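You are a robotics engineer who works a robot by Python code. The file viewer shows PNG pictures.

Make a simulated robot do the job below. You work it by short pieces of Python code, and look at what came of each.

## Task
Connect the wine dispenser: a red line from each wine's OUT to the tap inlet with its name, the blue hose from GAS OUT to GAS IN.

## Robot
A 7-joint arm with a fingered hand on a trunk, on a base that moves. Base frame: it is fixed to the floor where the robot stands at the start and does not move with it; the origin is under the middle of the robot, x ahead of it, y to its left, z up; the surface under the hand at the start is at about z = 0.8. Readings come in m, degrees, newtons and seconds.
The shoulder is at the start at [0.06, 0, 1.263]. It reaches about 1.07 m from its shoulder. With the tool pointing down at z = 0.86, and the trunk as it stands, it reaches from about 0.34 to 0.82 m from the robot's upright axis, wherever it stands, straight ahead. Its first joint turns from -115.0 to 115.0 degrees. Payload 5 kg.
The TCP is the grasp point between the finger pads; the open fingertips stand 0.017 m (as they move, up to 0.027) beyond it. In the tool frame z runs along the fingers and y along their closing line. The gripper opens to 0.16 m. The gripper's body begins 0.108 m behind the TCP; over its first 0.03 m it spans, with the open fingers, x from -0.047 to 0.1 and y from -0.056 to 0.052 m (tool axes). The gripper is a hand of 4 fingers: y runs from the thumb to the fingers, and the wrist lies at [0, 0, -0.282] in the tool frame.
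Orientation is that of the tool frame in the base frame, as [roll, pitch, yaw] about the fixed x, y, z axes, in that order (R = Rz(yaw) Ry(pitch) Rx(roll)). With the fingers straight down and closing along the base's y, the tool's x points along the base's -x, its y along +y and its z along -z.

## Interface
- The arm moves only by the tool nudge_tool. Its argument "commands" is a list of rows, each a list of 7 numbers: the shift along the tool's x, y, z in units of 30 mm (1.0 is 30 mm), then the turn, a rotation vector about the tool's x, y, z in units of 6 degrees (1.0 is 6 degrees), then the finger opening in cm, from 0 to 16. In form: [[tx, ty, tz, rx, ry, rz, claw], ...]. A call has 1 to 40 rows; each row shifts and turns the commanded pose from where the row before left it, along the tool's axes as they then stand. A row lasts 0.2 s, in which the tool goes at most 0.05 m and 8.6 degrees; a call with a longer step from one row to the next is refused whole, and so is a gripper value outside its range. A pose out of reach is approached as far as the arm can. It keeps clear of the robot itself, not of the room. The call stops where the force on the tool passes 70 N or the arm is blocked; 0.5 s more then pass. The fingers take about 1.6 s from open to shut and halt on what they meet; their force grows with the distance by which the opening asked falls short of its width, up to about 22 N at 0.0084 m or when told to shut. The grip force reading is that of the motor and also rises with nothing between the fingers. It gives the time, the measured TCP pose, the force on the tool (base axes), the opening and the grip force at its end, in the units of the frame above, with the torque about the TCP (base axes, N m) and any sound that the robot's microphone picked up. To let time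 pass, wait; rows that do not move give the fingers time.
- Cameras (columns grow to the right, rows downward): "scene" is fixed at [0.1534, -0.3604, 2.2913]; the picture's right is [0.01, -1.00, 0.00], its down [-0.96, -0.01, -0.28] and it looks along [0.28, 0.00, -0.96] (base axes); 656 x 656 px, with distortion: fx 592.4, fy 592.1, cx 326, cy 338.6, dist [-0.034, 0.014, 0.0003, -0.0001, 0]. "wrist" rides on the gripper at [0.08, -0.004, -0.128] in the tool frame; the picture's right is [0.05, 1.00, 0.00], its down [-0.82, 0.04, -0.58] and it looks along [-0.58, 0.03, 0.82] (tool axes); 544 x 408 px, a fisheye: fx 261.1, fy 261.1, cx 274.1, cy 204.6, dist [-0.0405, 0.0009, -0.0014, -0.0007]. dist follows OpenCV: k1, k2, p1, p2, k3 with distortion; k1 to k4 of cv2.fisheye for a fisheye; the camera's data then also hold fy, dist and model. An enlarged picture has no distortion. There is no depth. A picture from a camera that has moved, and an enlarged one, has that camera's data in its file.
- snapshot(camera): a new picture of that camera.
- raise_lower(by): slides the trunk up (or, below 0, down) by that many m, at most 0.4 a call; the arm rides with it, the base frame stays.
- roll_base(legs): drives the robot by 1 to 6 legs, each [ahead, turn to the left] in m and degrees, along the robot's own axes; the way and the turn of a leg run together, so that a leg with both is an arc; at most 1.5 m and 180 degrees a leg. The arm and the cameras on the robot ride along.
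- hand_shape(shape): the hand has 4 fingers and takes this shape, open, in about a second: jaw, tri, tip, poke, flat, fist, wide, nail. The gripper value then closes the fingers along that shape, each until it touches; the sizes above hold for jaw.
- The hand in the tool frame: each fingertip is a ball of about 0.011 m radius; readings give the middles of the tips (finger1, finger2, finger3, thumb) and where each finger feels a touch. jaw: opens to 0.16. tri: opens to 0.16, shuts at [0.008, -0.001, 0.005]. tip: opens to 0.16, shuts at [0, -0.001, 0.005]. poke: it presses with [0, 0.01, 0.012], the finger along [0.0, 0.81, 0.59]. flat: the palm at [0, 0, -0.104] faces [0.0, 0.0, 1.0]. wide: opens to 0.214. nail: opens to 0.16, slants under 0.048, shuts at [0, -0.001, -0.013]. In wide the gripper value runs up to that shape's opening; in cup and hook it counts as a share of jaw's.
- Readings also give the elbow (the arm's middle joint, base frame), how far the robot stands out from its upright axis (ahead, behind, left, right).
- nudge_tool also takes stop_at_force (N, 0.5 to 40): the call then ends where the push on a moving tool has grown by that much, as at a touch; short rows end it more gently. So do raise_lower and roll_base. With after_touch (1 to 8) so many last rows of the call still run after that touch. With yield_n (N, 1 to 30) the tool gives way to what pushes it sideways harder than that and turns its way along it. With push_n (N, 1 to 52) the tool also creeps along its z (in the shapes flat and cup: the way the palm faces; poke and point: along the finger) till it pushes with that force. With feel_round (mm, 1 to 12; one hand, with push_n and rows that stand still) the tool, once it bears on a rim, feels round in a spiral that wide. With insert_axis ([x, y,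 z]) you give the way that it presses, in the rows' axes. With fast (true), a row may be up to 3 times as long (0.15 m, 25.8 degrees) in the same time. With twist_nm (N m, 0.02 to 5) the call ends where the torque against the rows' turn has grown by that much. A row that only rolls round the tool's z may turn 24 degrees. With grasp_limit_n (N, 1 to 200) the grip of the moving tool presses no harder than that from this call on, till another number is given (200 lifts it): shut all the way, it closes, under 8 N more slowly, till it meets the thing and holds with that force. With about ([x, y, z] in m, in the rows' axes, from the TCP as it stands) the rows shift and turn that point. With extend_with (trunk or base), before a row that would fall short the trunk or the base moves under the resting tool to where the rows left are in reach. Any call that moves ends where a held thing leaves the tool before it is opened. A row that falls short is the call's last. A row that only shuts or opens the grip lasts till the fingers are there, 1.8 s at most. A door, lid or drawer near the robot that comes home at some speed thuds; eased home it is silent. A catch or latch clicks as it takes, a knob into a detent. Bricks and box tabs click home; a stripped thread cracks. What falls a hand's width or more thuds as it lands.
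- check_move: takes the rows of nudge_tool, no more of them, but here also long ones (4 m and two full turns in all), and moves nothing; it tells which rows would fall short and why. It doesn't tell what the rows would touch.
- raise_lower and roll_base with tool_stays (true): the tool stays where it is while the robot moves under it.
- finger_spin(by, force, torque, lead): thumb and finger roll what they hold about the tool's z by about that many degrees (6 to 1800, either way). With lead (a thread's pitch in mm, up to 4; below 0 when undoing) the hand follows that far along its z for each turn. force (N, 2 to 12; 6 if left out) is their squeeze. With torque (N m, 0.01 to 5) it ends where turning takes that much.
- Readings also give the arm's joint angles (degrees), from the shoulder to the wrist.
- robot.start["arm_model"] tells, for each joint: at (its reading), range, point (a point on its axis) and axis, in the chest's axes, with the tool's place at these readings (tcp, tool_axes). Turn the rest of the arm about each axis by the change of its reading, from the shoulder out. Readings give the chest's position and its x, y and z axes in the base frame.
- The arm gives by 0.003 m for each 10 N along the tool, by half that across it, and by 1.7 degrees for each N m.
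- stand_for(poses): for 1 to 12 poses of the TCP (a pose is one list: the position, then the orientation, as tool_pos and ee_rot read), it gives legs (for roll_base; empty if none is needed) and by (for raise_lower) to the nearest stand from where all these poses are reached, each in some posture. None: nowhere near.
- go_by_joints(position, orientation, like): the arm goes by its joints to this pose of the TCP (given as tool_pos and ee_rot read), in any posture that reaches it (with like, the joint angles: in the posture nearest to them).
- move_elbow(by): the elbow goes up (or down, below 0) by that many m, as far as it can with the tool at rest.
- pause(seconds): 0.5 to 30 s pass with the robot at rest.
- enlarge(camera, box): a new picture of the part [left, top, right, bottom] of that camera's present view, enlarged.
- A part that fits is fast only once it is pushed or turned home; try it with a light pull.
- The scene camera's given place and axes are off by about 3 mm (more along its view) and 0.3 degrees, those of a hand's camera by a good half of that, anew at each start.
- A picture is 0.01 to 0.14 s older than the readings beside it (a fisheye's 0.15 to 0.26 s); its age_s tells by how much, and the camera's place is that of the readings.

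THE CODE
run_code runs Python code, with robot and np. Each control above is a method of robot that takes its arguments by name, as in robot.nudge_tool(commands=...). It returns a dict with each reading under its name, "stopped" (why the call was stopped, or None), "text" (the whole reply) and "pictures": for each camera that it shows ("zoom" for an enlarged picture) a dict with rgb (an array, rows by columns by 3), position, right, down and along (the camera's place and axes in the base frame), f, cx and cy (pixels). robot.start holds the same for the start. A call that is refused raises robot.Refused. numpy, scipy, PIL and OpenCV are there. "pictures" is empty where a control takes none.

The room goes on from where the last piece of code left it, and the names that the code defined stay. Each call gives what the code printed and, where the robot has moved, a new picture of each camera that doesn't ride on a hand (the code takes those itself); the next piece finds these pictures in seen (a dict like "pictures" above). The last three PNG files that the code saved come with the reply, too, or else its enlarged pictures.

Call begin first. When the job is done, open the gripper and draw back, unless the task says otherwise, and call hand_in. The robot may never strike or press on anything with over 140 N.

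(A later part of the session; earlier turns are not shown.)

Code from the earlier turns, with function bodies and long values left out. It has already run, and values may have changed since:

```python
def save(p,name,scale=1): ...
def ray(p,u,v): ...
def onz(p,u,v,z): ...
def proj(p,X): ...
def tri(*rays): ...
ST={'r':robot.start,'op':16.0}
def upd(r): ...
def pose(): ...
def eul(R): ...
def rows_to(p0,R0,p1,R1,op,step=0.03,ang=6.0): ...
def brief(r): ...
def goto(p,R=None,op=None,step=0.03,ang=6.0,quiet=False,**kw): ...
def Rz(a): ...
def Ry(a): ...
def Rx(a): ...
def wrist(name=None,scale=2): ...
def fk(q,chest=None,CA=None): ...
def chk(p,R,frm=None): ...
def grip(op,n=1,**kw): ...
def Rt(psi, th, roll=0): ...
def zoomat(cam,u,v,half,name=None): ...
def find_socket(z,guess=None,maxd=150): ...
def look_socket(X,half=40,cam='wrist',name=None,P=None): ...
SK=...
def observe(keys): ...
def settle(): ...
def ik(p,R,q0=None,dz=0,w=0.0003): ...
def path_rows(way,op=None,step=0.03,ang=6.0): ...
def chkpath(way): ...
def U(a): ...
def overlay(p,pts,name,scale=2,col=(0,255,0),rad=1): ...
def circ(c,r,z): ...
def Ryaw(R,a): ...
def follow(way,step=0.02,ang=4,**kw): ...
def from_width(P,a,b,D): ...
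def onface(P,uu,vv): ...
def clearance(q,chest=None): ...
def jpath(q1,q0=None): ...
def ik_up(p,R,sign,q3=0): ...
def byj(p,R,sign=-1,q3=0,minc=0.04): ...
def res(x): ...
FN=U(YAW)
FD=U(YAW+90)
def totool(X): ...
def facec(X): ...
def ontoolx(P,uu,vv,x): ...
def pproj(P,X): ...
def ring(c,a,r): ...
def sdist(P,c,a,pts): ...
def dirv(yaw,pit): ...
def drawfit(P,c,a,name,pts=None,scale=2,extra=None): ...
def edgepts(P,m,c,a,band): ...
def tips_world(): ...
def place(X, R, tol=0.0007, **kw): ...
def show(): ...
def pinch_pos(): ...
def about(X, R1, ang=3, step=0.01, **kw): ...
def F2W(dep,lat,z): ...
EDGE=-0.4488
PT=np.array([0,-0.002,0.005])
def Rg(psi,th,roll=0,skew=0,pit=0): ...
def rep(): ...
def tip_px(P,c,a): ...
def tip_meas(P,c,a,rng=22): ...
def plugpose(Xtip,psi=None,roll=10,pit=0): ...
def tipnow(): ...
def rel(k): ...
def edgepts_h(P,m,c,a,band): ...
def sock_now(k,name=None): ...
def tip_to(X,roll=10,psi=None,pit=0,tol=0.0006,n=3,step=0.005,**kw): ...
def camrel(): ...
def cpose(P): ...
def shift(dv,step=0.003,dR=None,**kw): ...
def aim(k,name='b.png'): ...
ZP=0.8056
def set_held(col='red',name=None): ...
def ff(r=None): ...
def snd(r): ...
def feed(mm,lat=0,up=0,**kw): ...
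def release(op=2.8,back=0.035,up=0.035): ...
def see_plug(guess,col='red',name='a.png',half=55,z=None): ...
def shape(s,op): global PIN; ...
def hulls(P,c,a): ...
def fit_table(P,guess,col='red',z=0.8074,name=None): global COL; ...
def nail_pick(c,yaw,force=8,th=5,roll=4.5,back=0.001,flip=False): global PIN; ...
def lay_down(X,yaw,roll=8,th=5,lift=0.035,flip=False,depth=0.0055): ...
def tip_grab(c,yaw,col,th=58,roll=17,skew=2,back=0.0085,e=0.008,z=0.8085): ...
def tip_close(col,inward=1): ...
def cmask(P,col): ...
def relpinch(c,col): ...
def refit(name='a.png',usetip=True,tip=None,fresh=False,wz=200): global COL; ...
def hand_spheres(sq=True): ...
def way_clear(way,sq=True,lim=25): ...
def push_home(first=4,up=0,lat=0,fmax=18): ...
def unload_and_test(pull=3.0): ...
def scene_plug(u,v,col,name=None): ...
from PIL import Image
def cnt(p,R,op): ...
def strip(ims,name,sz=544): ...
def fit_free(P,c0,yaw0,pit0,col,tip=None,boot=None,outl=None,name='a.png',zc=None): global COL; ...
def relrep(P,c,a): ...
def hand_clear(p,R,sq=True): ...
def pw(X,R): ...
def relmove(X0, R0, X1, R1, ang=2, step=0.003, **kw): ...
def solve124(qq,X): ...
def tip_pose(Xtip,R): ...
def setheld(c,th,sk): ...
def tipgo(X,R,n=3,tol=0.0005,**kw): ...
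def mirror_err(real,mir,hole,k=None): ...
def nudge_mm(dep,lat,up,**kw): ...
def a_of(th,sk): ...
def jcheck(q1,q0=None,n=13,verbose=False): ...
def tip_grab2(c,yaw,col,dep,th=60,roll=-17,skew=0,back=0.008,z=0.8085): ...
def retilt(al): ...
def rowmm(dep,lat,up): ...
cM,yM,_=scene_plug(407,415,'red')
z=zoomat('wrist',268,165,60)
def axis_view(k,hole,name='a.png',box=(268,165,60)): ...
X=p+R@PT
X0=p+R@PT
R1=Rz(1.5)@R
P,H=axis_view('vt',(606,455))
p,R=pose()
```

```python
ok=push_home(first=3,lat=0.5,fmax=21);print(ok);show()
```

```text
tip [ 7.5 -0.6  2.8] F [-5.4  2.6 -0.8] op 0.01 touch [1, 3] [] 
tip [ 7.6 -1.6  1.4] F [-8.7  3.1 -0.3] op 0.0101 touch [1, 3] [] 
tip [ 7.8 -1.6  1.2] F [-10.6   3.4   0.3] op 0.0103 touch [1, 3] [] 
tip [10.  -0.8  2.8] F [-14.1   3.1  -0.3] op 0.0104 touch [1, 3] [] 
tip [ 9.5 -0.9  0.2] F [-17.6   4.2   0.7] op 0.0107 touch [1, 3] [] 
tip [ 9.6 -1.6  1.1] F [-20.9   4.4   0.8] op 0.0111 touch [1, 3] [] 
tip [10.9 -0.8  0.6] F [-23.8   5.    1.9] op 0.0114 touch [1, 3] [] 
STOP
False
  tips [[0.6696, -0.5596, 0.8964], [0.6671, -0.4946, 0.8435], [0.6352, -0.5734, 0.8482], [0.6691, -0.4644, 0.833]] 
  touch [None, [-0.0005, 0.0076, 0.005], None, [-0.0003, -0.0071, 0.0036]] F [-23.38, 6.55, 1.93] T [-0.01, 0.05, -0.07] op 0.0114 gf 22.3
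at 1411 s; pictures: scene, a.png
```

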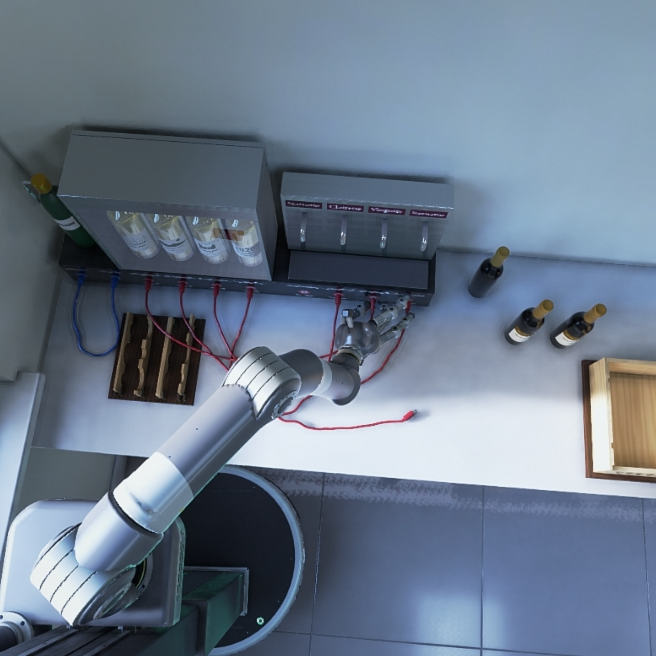

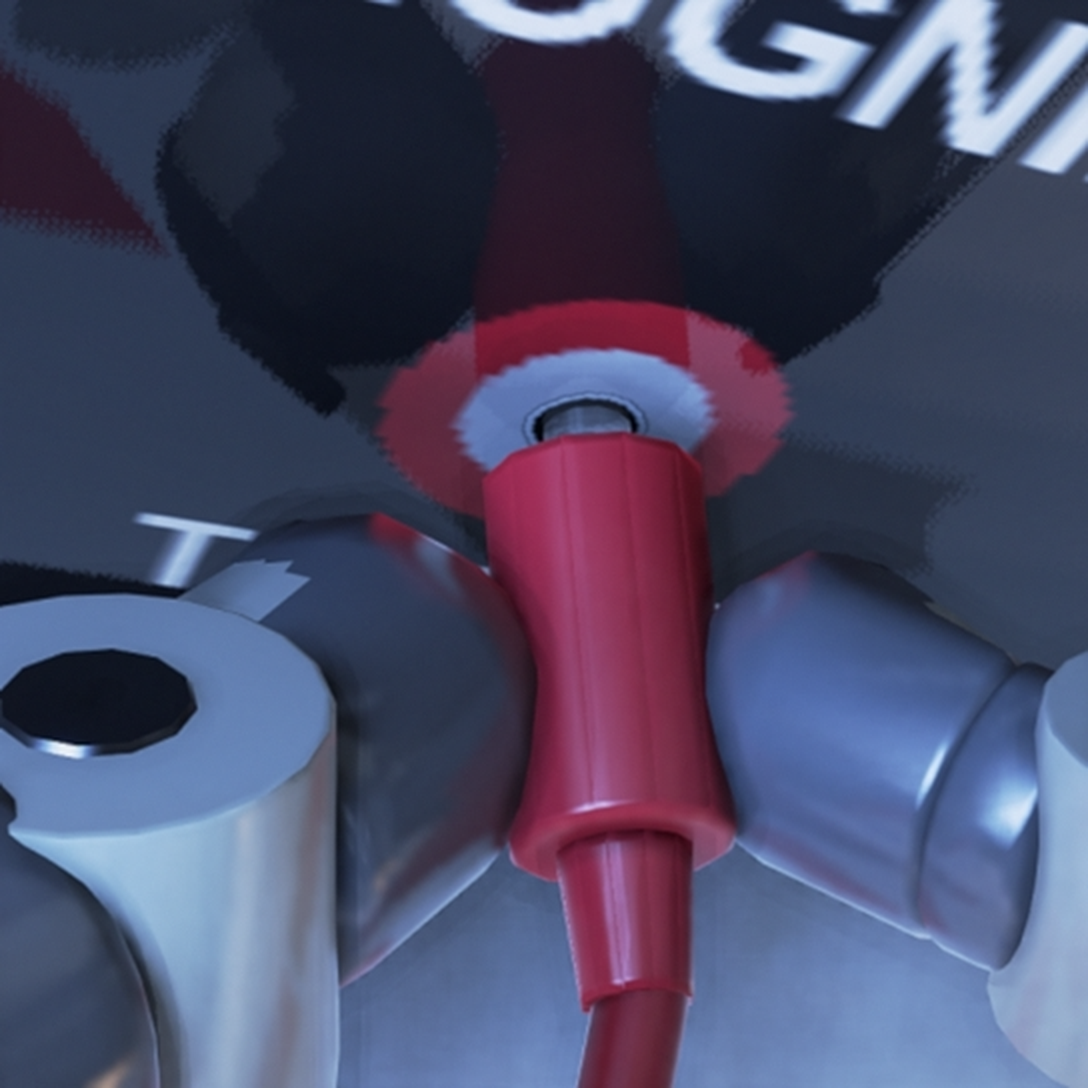

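```python
for i in range(6):
    f=ff()
    if abs(f[1])<1.0 and abs(f[2])<1.2: break
    r=nudge_mm(0,float(np.clip(f[1]*0.3,-1.2,1.2)),float(np.clip(f[2]*0.25,-1,1)))
    if snd(r): break
show();P,H=axis_view('vt',(598,470))
```

```text
F [-16.2   2.4   0.1] op 0.0114 gf 21.8 touch [0, 1, 3] ['heard: snap'] 
  tips [[0.6723, -0.5586, 0.8987], [0.6709, -0.4929, 0.8453], [0.6392, -0.5718, 0.8499], [0.6729, -0.4627, 0.8347]] 
  touch [[0.0366, 0.0941, 0.0135], [-0.0001, 0.0078, 0.0055], None, [-0.0003, -0.0066, 0.0043]] F [-16.0, 3.47, 0.08] T [0.01, 0.02, -0.06] op 0.0114 gf 21.8
[[598.0, 470.0], [604.0, 543.0], [616.0, 710.0], [630.0, 889.0], [640.0, 1019.0], [592.0, 399.0], [581.0, 251.0], [570.0, 112.0], [563.0, 21.0]] [ 0.     -0.1769  0.8477]
at 1412 s; pictures: scene, a.png
```

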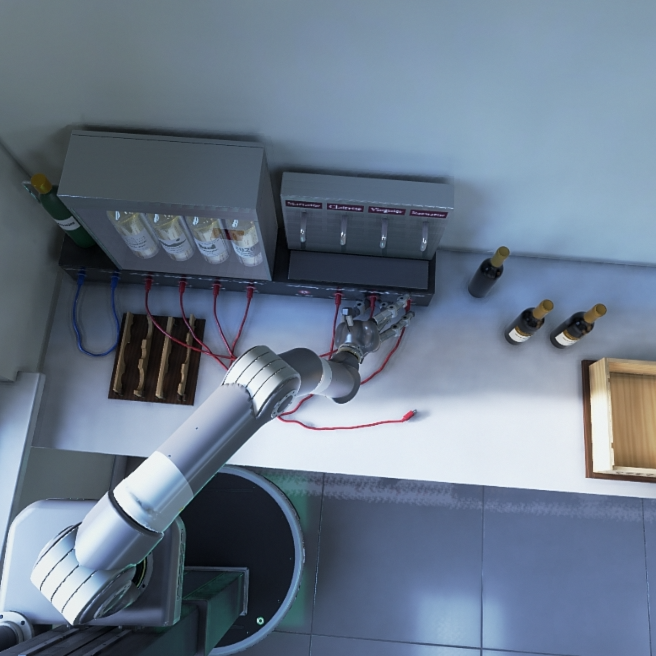

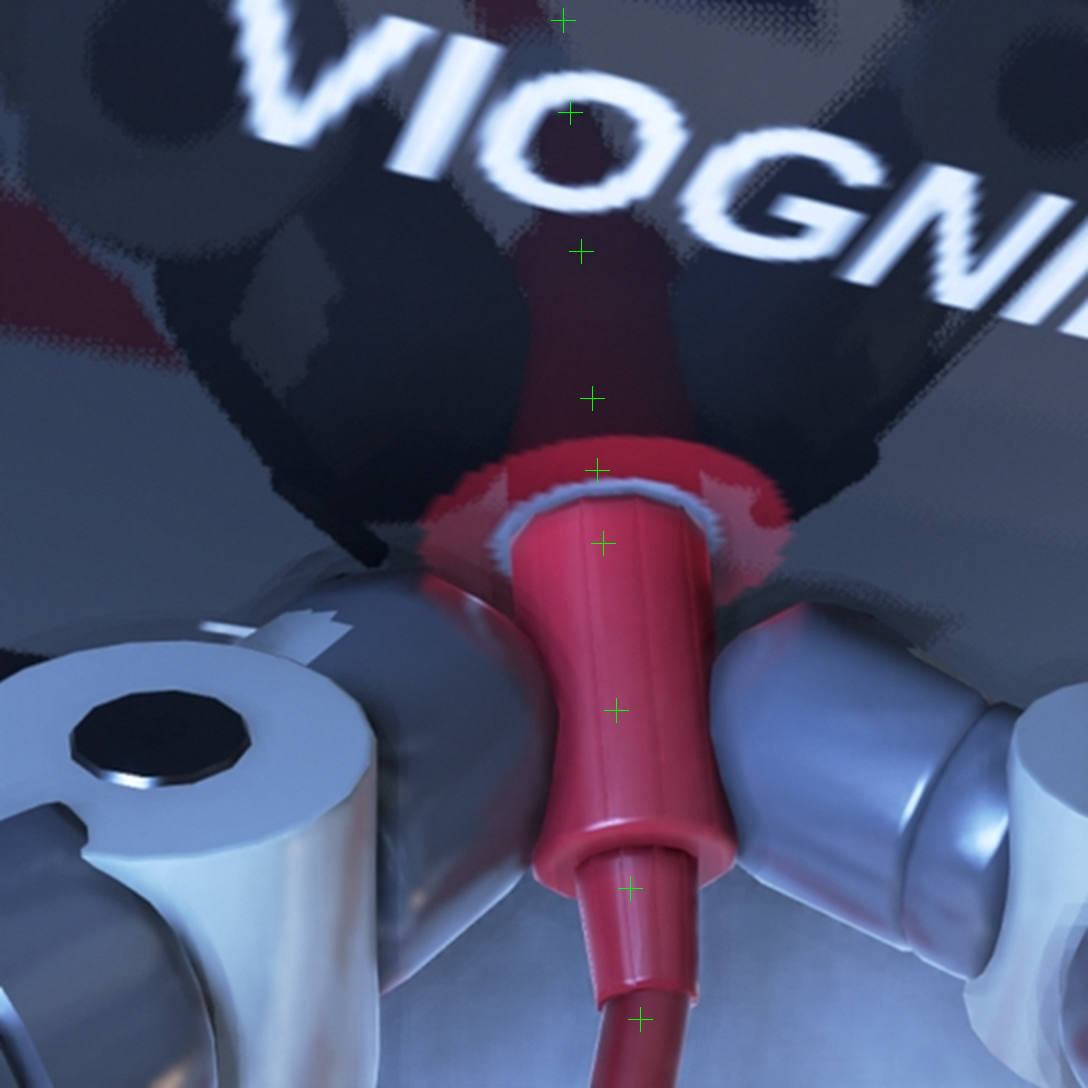

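```python
unload_and_test()
grip(1.7);grip(2.2)
shift(-FN*0.006+[0,0,0.022],step=0.006);show()
shift(-FN*0.025+[0,0,0.04],step=0.01);settle();show()
wrist('w.png')
PIN=PT.copy()
p,R=pose()
way=[(p-FN*0.06+[0,0,0.03],R),pw(F2W(-0.22,-0.25,0.95),Rt(-30,25,8)),pw(np.array([cM[0],cM[1],0.92]),Rt(yM,4,5.5))]
print(way_clear(way,False));t=chkpath(way);print(t)
if 'every row' in t:
    follow(way,step=0.025,ang=5);print(ST['r']['elbow'])
    z=zoomat('scene',270,360,135);save(z,'b.png',1.6)
```

```text
tip [14.2 -1.1  0.9] F [-11.    2.1  -0.4] op 0.0113 touch [0, 1, 3] [] 
tip [13.5 -1.   2. ] F [-5.7 -0.1 -1. ] op 0.011 touch [1, 3] [] 
tip [14.3  0.3  2.8] F [-0.8 -1.3 -2.2] op 0.0109 touch [1, 3] [] 
tip [14.2  0.4  2.7] F [ 1.  -2.4 -0.9] op 0.0108 touch [1, 3] [] 
tip [14.5  0.5  2.4] F [ 3.1 -2.2 -0.7] op 0.0108 touch [1, 3] [] 
tip [14.6  0.4  2.2] F [ 0.9 -2.6  0.4] op 0.0108 touch [1, 3] [] 
t=1419.0 pos=[0.6651, -0.4767, 0.8412] rot=[142.1, -53.9, 22.7] F=[-1.2, -0.2, 0.0] op=0.0169 gf=0.2 stop=None [[0.0298, 0.1229, -0.0127], [0.0004, 0.0205, 0.0063], [-0.0295, 0.1238, -0.0146], [0.0008, -0.0212, 0.0037]]
t=1419.5 pos=[0.665, -0.4772, 0.8415] rot=[142.1, -53.9, 22.8] F=[-2.1, -0.2, 0.7] op=0.0232 gf=0.1 stop=None [[0.0303, 0.1243, -0.0146], [0.0, 0.0226, 0.0061], [-0.0295, 0.1238, -0.0146], [0.0001, -0.0246, 0.0032]]
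  tips [[0.6447, -0.5783, 0.9395], [0.6611, -0.4983, 0.8686], [0.6124, -0.5915, 0.8909], [0.6661, -0.4545, 0.8518]] 
  touch None F [-0.3, -0.1, 0.4] T [-0.02, 0.01, -0.02] op 0.0228 gf 0.1
  tips [[0.6189, -0.5774, 0.9794], [0.6351, -0.4974, 0.9085], [0.5866, -0.5907, 0.9308], [0.6401, -0.4536, 0.8917]] 
  touch None F [-0.68, 0.34, -0.12] T [0.01, -0.02, 0.0] op 0.0228 gf 0.2
{}
9 rows: every row is in reach
t=1427.2 pos=[0.3869, -0.5647, 0.9263] rot=[174.6, -3.9, -51.6] F=[-0.6, 0.2, 0.2] op=0.0228 gf=0.0 stop=None [72.4, 64.0, 22.2, 81.0, -53.1, 45.4, 100.0]
[0.1846, -0.3393, 1.4836]
at 1427 s; pictures: scene, a.png, w.png, b.png
```

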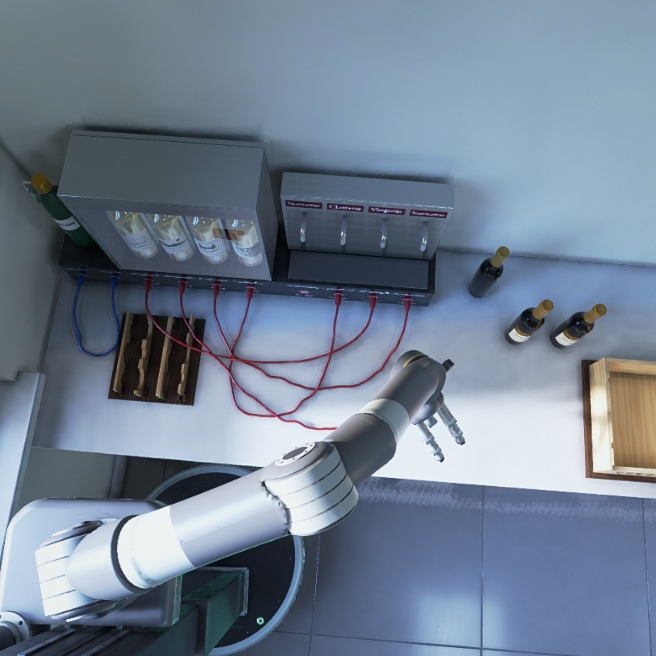

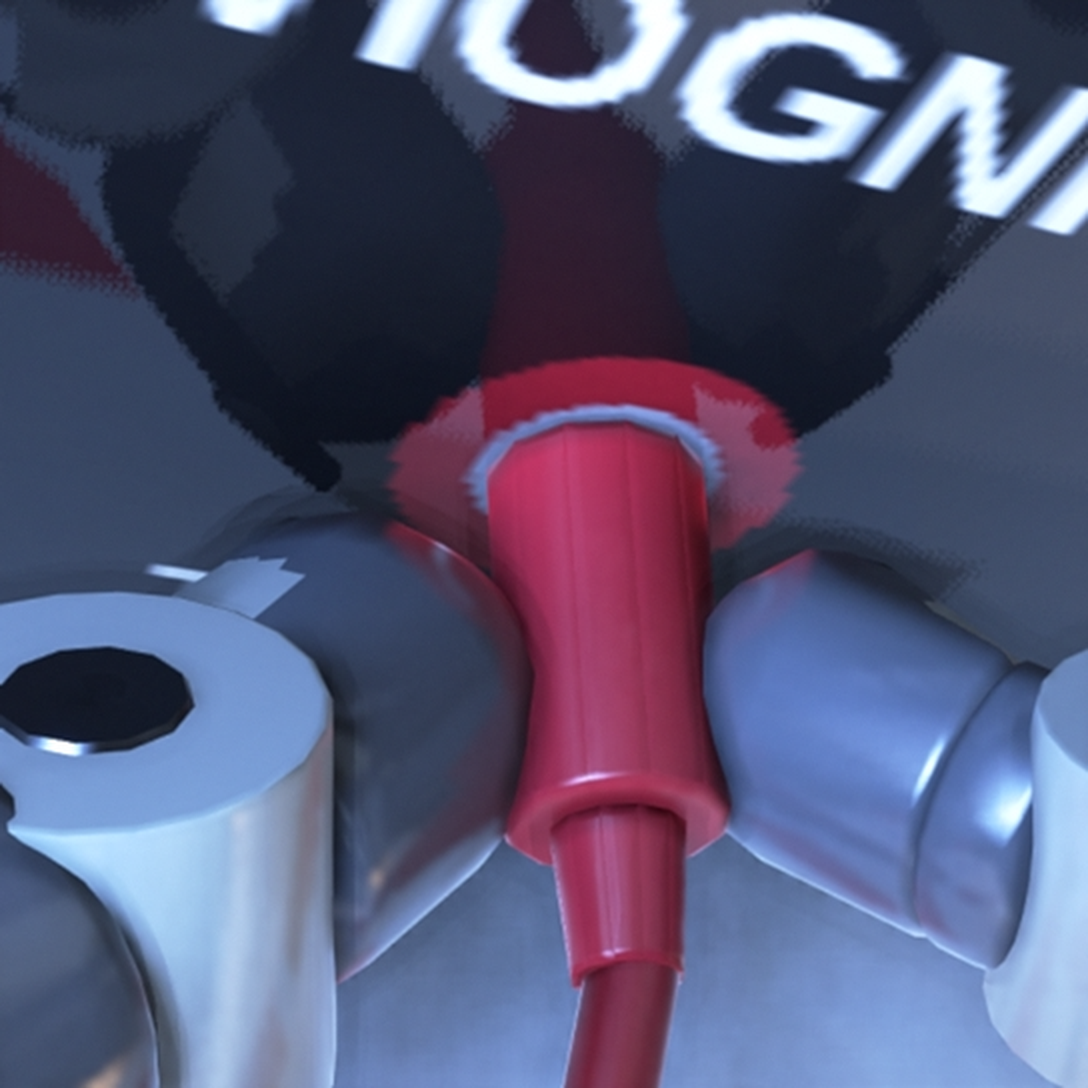

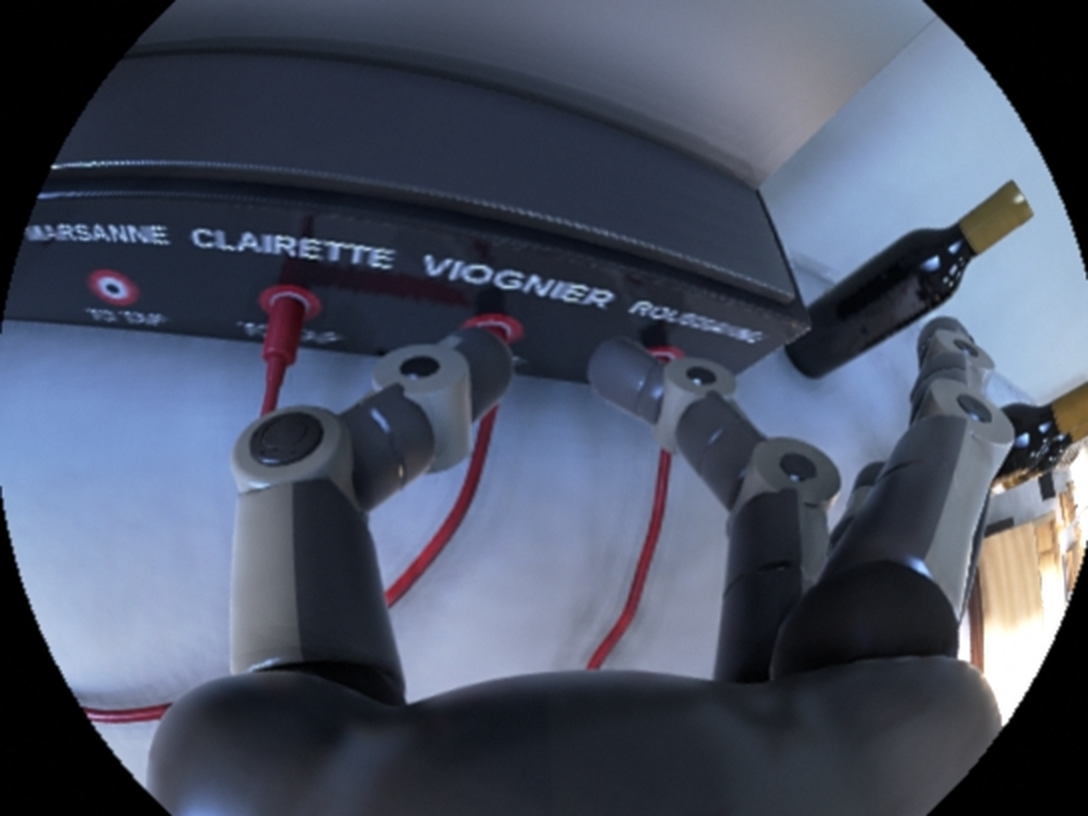

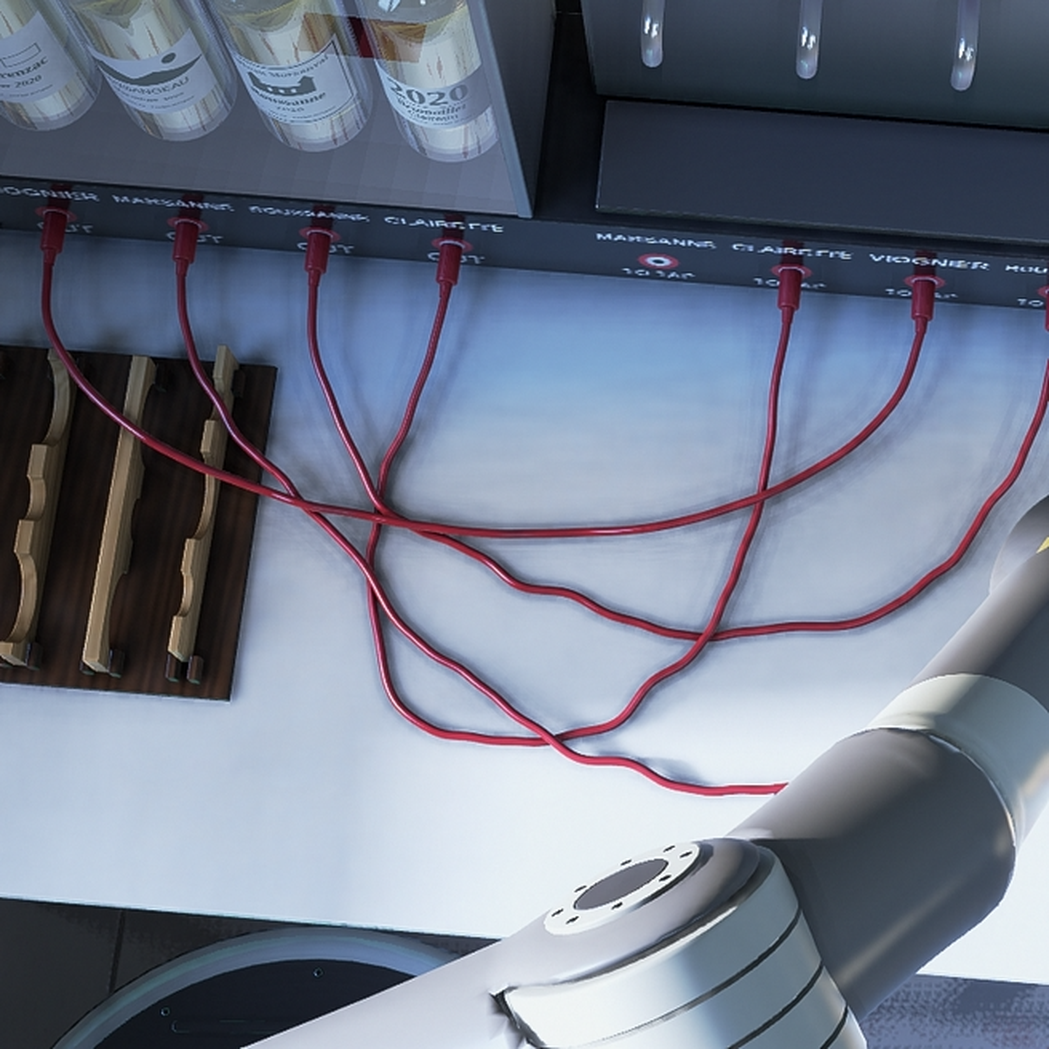

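```python
shape('nail',2.6)
place(np.array([cM[0],cM[1],0.855]),Rt(yM,4,5.5),tol=0.002)
wrist('w.png');c,yaw,e=see_plug(cM,'red');print(ST['r']['joint angles'])
print(chk(*pw(np.array([c[0],c[1],0.813]),Rt(yaw,3,5))).split('\nfingertips')[0])
```

```text
pinch [ 0.387  -0.5652  0.8544] err [-0.1 -1.8 -0.6] t=1432.1 pos=[0.385, -0.5679, 0.8417] rot=[174.6, -4.2, -52.2] F=[0.4, -0.4, 0.4] op=0.0258 gf=0.1 stop=None
plug [ 0.3817 -0.5695  0.8056] -52.3 0.7 face [-0.2996 -0.2877  0.8056]
[70.7, 73.9, 19.8, 74.7, -54.2, 40.3, 103.0]
every row is in reach
at 1432 s; pictures: scene, w.png, a.png
```

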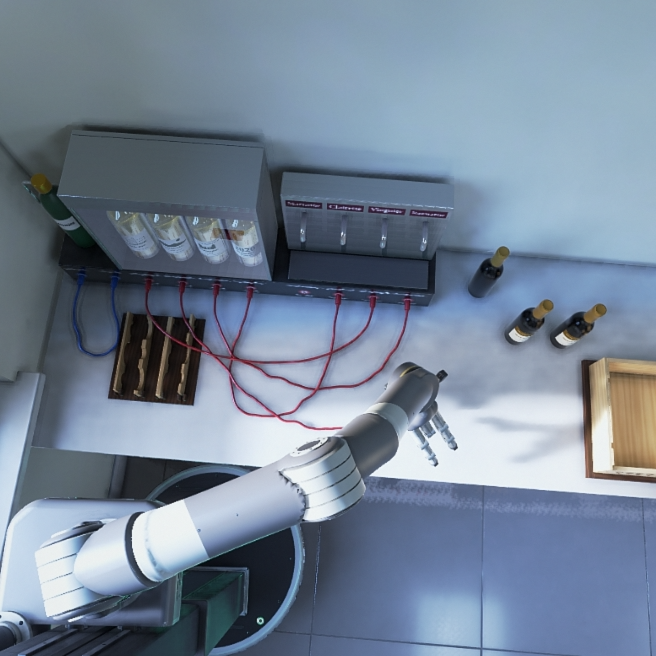

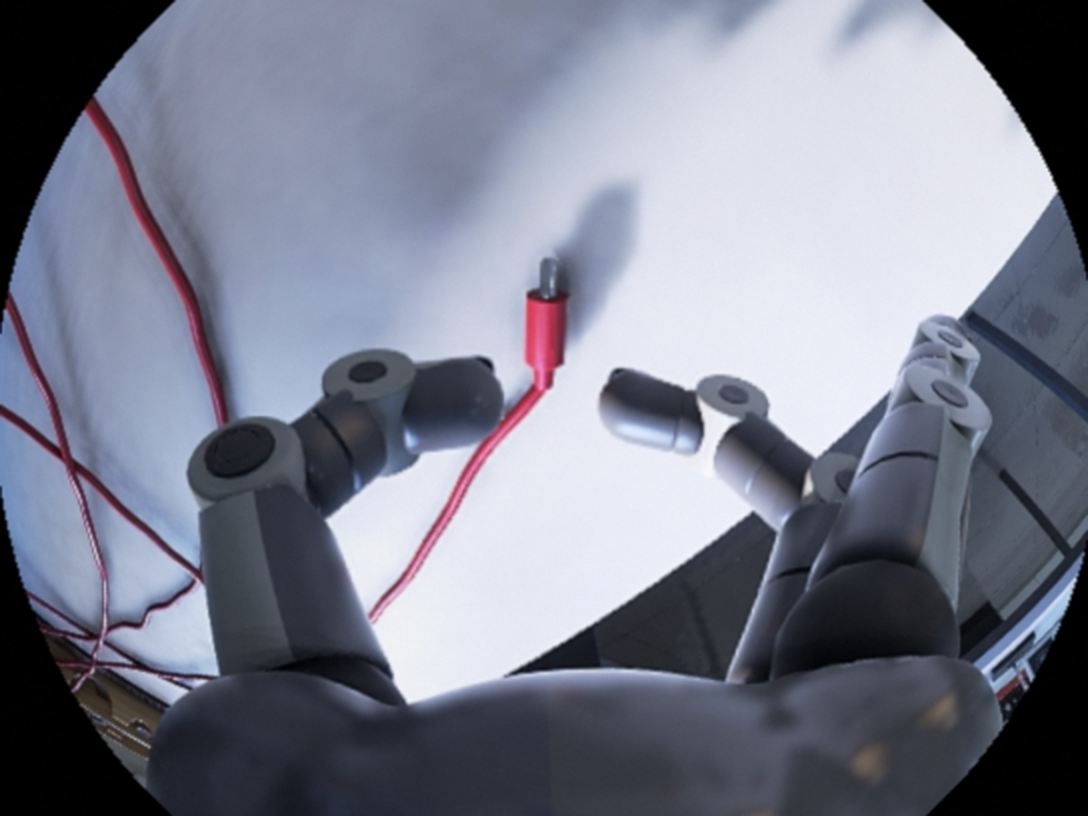

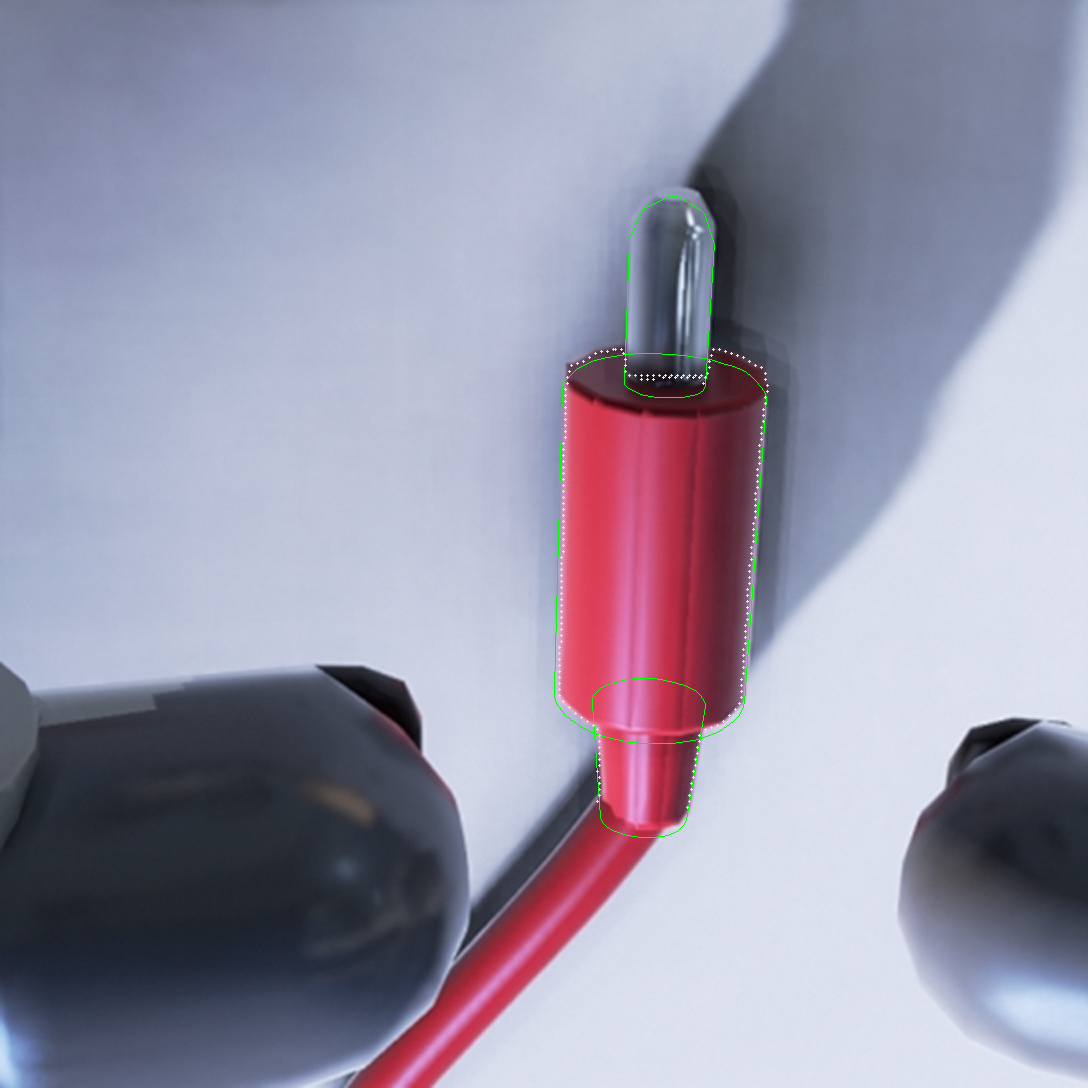

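```python
ok=nail_pick(c,yaw,force=15,th=3,roll=6,back=0.001);print(ok)
if ok:
    way=[pw(F2W(-0.35,-0.297,0.834),Rt(-78,4,6)),pw(F2W(-0.41,-0.292,0.832),Rt(-96,4,4)),pw(F2W(-0.45,-0.279,0.83),Rt(-102,4,3)),pw(F2W(EDGE+0.011,-0.283,0.828),Rt(-101,4,3))]
    t=chkpath(way);print(t)
    if 'every row' in t:
        follow(way,step=0.012,ang=4,stop_at_force=4);upd(robot.pause(seconds=1));show();wrist('w.png')
```

```text
pinch [ 0.3825 -0.5684  0.8176] err [1.4 0.3 0.6] t=1434.8 pos=[0.3802, -0.571, 0.8049] rot=[174.0, -3.0, -52.5] F=[0.0, 0.5, 0.2] op=0.0258 gf=0.0 stop=None
  tips [[0.3117, -0.6615, 0.8167], [0.3706, -0.579, 0.8131], [0.2783, -0.6126, 0.8098], [0.397, -0.5597, 0.8125]] 
  touch [None, [-0.0005, 0.0055, -0.0108], None, [-0.0002, -0.0121, -0.0076]] F [0.18, 0.71, 2.16] T [0.02, -0.01, -0.02] op 0.0098 gf 5.1
  tips [[0.3223, -0.6538, 0.8232], [0.3701, -0.5771, 0.8287], [0.285, -0.6068, 0.8205], [0.3944, -0.559, 0.8271]] 
  touch [None, [0.0004, 0.0055, -0.0099], None, [0.0001, -0.0086, -0.0096]] F [0.13, -0.13, -0.12] T [0.0, -0.02, 0.02] op 0.0066 gf 15.5
True
7 rows: every row is in reach
t=1447.3 pos=[0.2426, -0.5576, 0.8142] rot=[176.7, -4.3, -100.8] F=[0.0, 0.4, 0.6] op=0.0064 gf=15.2 stop=None [76.3, 70.7, 9.1, 85.4, -40.1, 29.6, 139.7]
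  tips [[0.1436, -0.5691, 0.8175], [0.2315, -0.5537, 0.8271], [0.1549, -0.51, 0.8136], [0.2612, -0.5598, 0.8269]] 
  touch [None, [0.0003, 0.0047, -0.0088], None, [-0.0002, -0.0085, -0.0099]] F [-0.07, 0.29, -0.1] T [0.01, -0.04, -0.02] op 0.0064 gf 14.3
at 1448 s; pictures: scene, w.png
```

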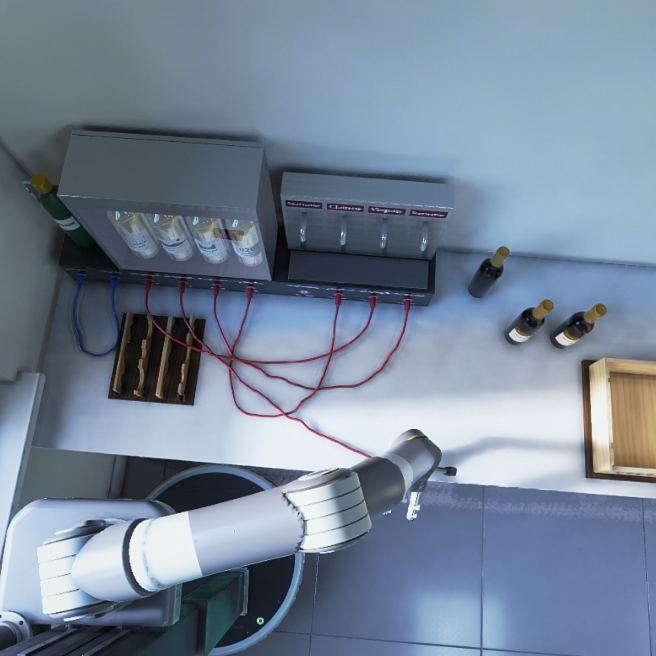

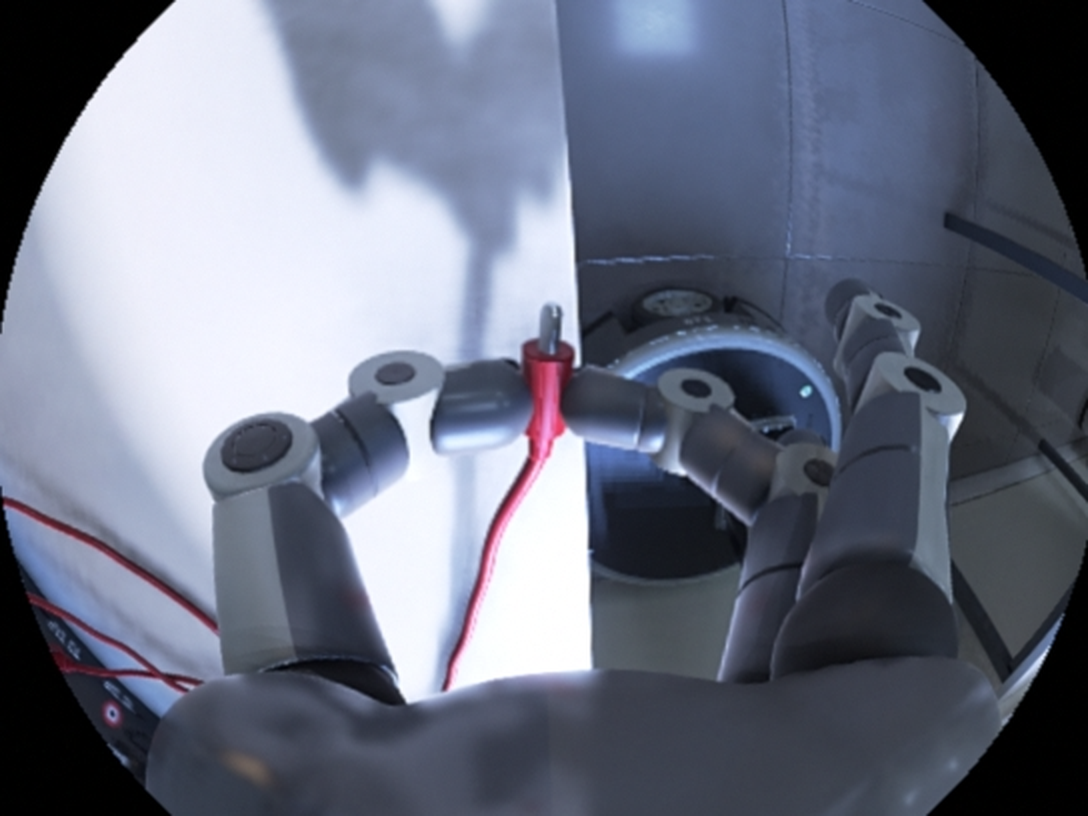

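```python
lay_down(F2W(EDGE+0.0115,-0.281,0.8074),-101,roll=3,th=4)
c,yaw,e=see_plug(F2W(EDGE+0.011,-0.281,ZP),'red',name='b.png')
p,R=pose();goto(p+[0,0,0.05],R,quiet=True);shape('tip',3.8)
fc=facec(c)
if -0.447<fc[0]<-0.432 and -118<yaw<-90:
    Rh=Rg(yaw,58,-16,4)
    way=[pw(F2W(-0.44,fc[1]+0.01,0.91),Rh),pw(F2W(-0.442,fc[1]+0.009,0.85),Rh)]
    print(way_clear(way,False));t=chkpath(way);print(t)
    if 'every row' in t:
        follow(way,step=0.02,ang=4);print(ST['r']['elbow'])
        c,yaw,e=see_plug(c,'red');W=wrist('w.png')
```

```text
t=1448.8 pos=[0.2419, -0.5542, 0.8138] rot=[177.2, -4.1, -100.9] F=[0.7, 0.2, 0.0] op=0.0064 gf=14.8 stop=None [76.5, 70.6, 9.2, 86.1, -39.9, 28.5, 140.0]
pinch [ 0.2461 -0.5536  0.8171] err [ 0.9 -0.2  0.2] t=1450.3 pos=[0.2433, -0.554, 0.8042] rot=[177.1, -4.0, -100.7] F=[-1.0, 0.6, -0.4] op=0.0064 gf=14.7 stop=None
  tips [[0.1443, -0.565, 0.8038], [0.2321, -0.5497, 0.8143], [0.1556, -0.5059, 0.8002], [0.2618, -0.5559, 0.8144]] 
  touch [None, [0.0001, 0.0055, -0.0086], None, [0.0003, -0.0088, -0.0103]] F [0.2, -0.1, -0.3] T [0.01, 0.0, 0.01] op 0.0064 gf 15.1
plug [ 0.2434 -0.5541  0.8056] -101.6 0.6 face [-0.4386 -0.2815  0.8056]
{}
7 rows: every row is in reach
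t=1463.7 pos=[0.2401, -0.5417, 0.8534] rot=[-152.2, -53.4, -128.6] F=[-0.5, 0.6, -0.2] op=0.0379 gf=0.0 stop=None [27.9, 82.1, -24.6, 112.7, 55.3, -54.9, 156.1]
[0.3948, -0.1958, 1.3597]
plug [ 0.2435 -0.5551  0.8056] -101.9 0.8 face [-0.4385 -0.2825  0.8056]
at 1464 s; pictures: scene, b.png, a.png, w.png
```

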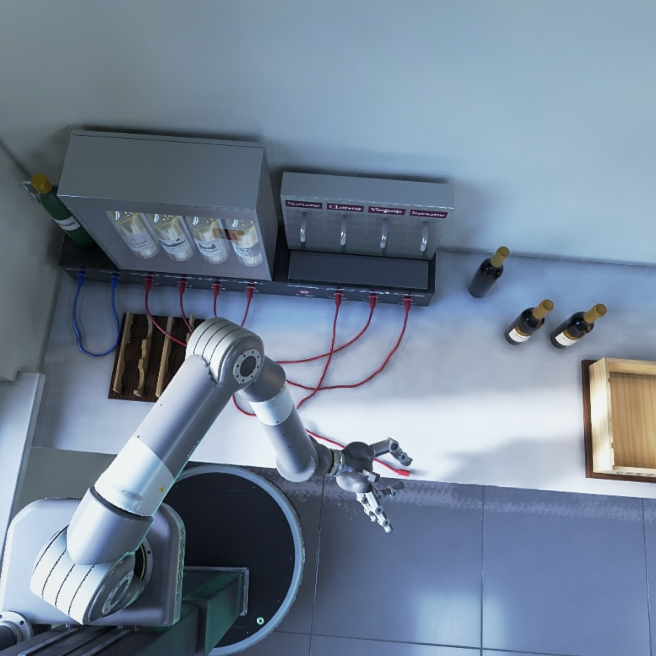

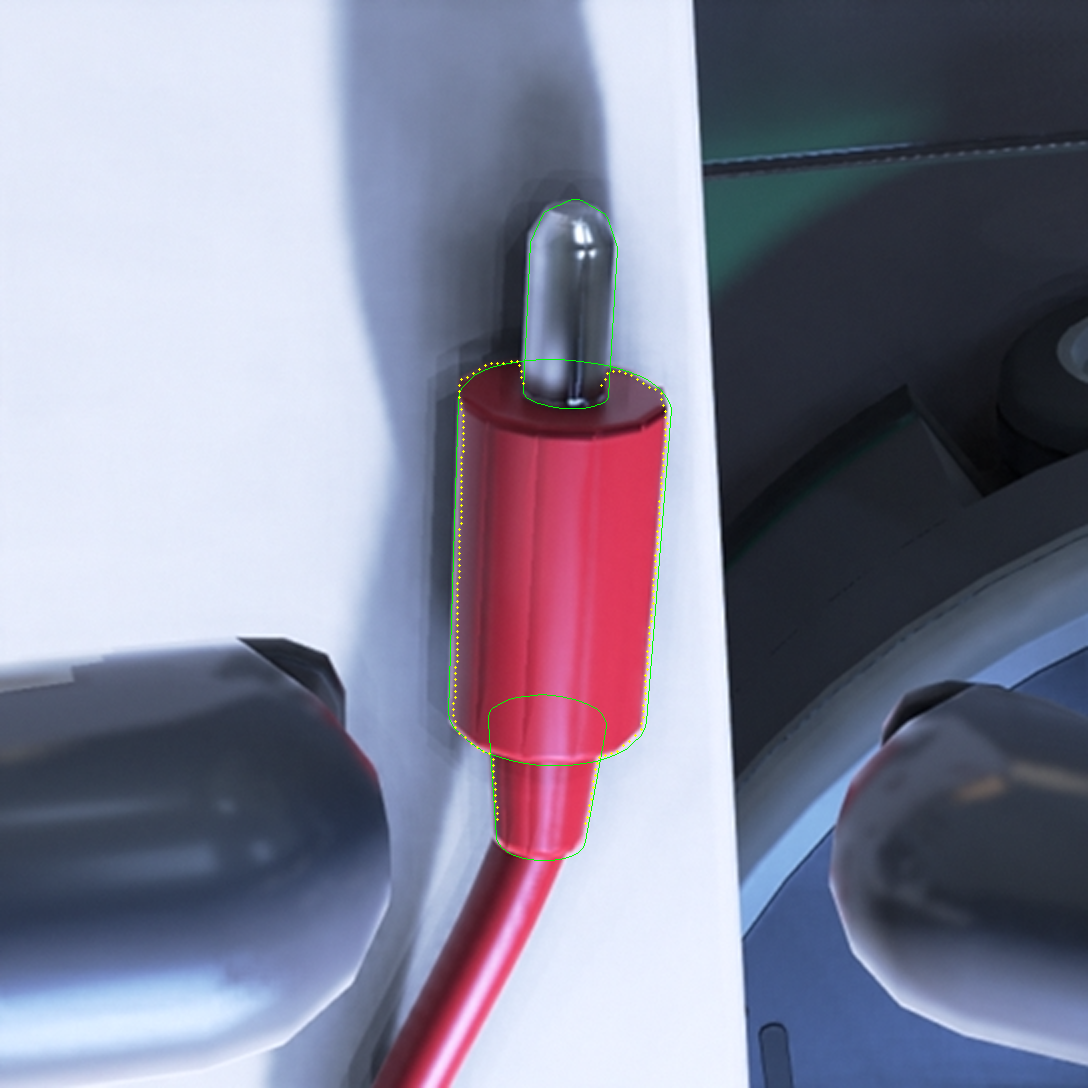

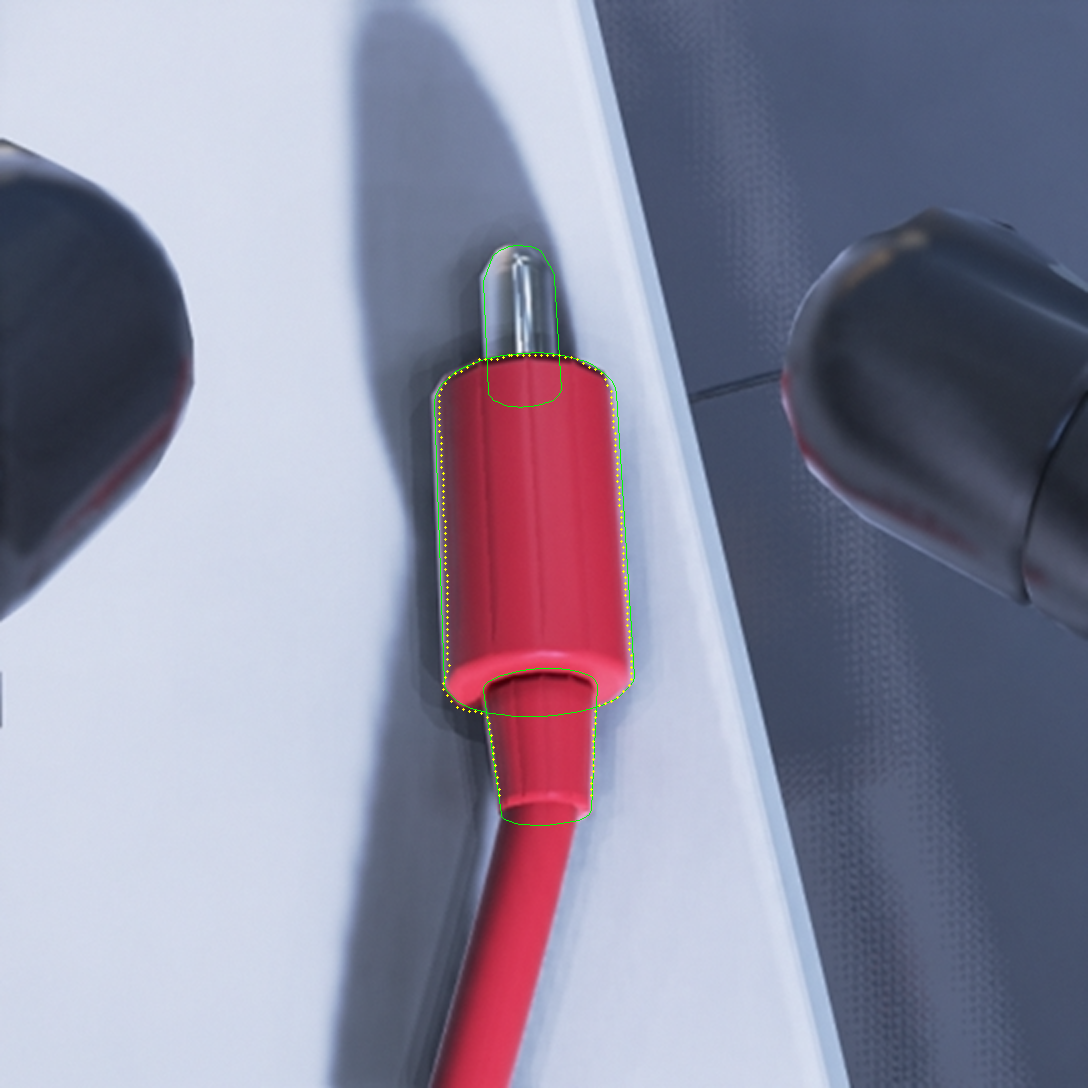

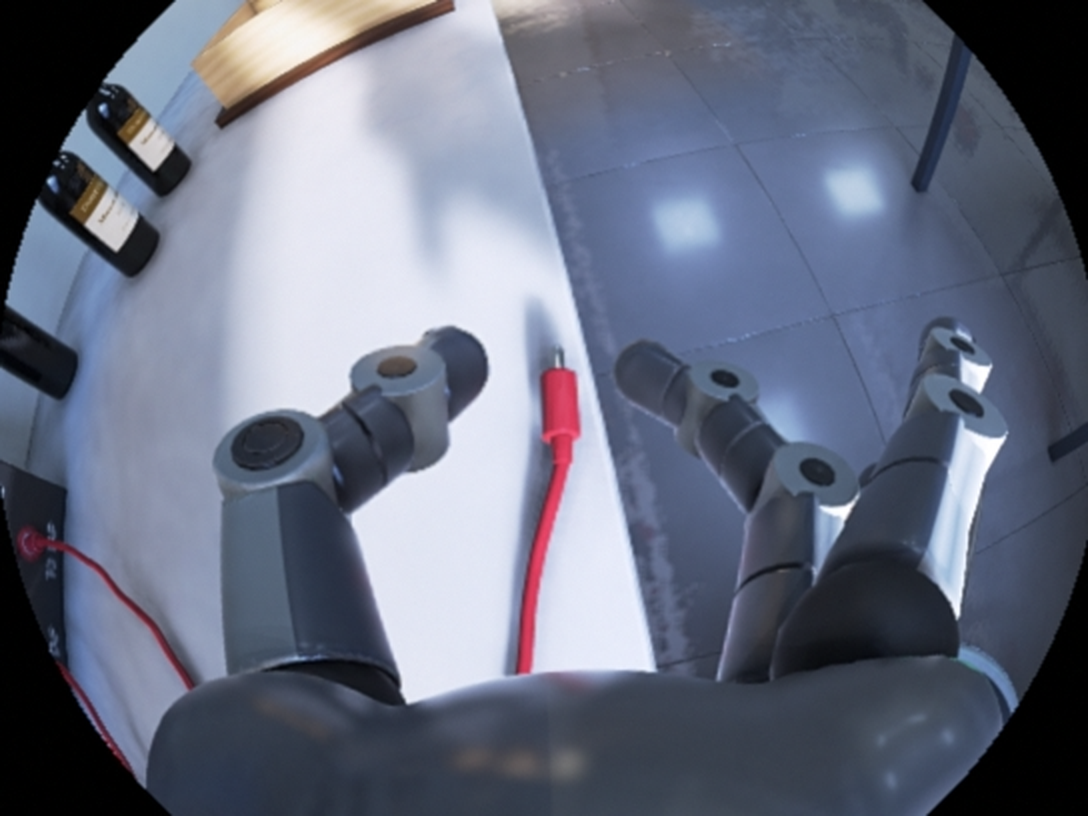

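```python
wrist('b.png')
s=robot.snapshot(camera='scene')['pictures']['scene'];save(s,'c.png',2)
```

```text
at 1464 s; pictures: b.png, c.png
```

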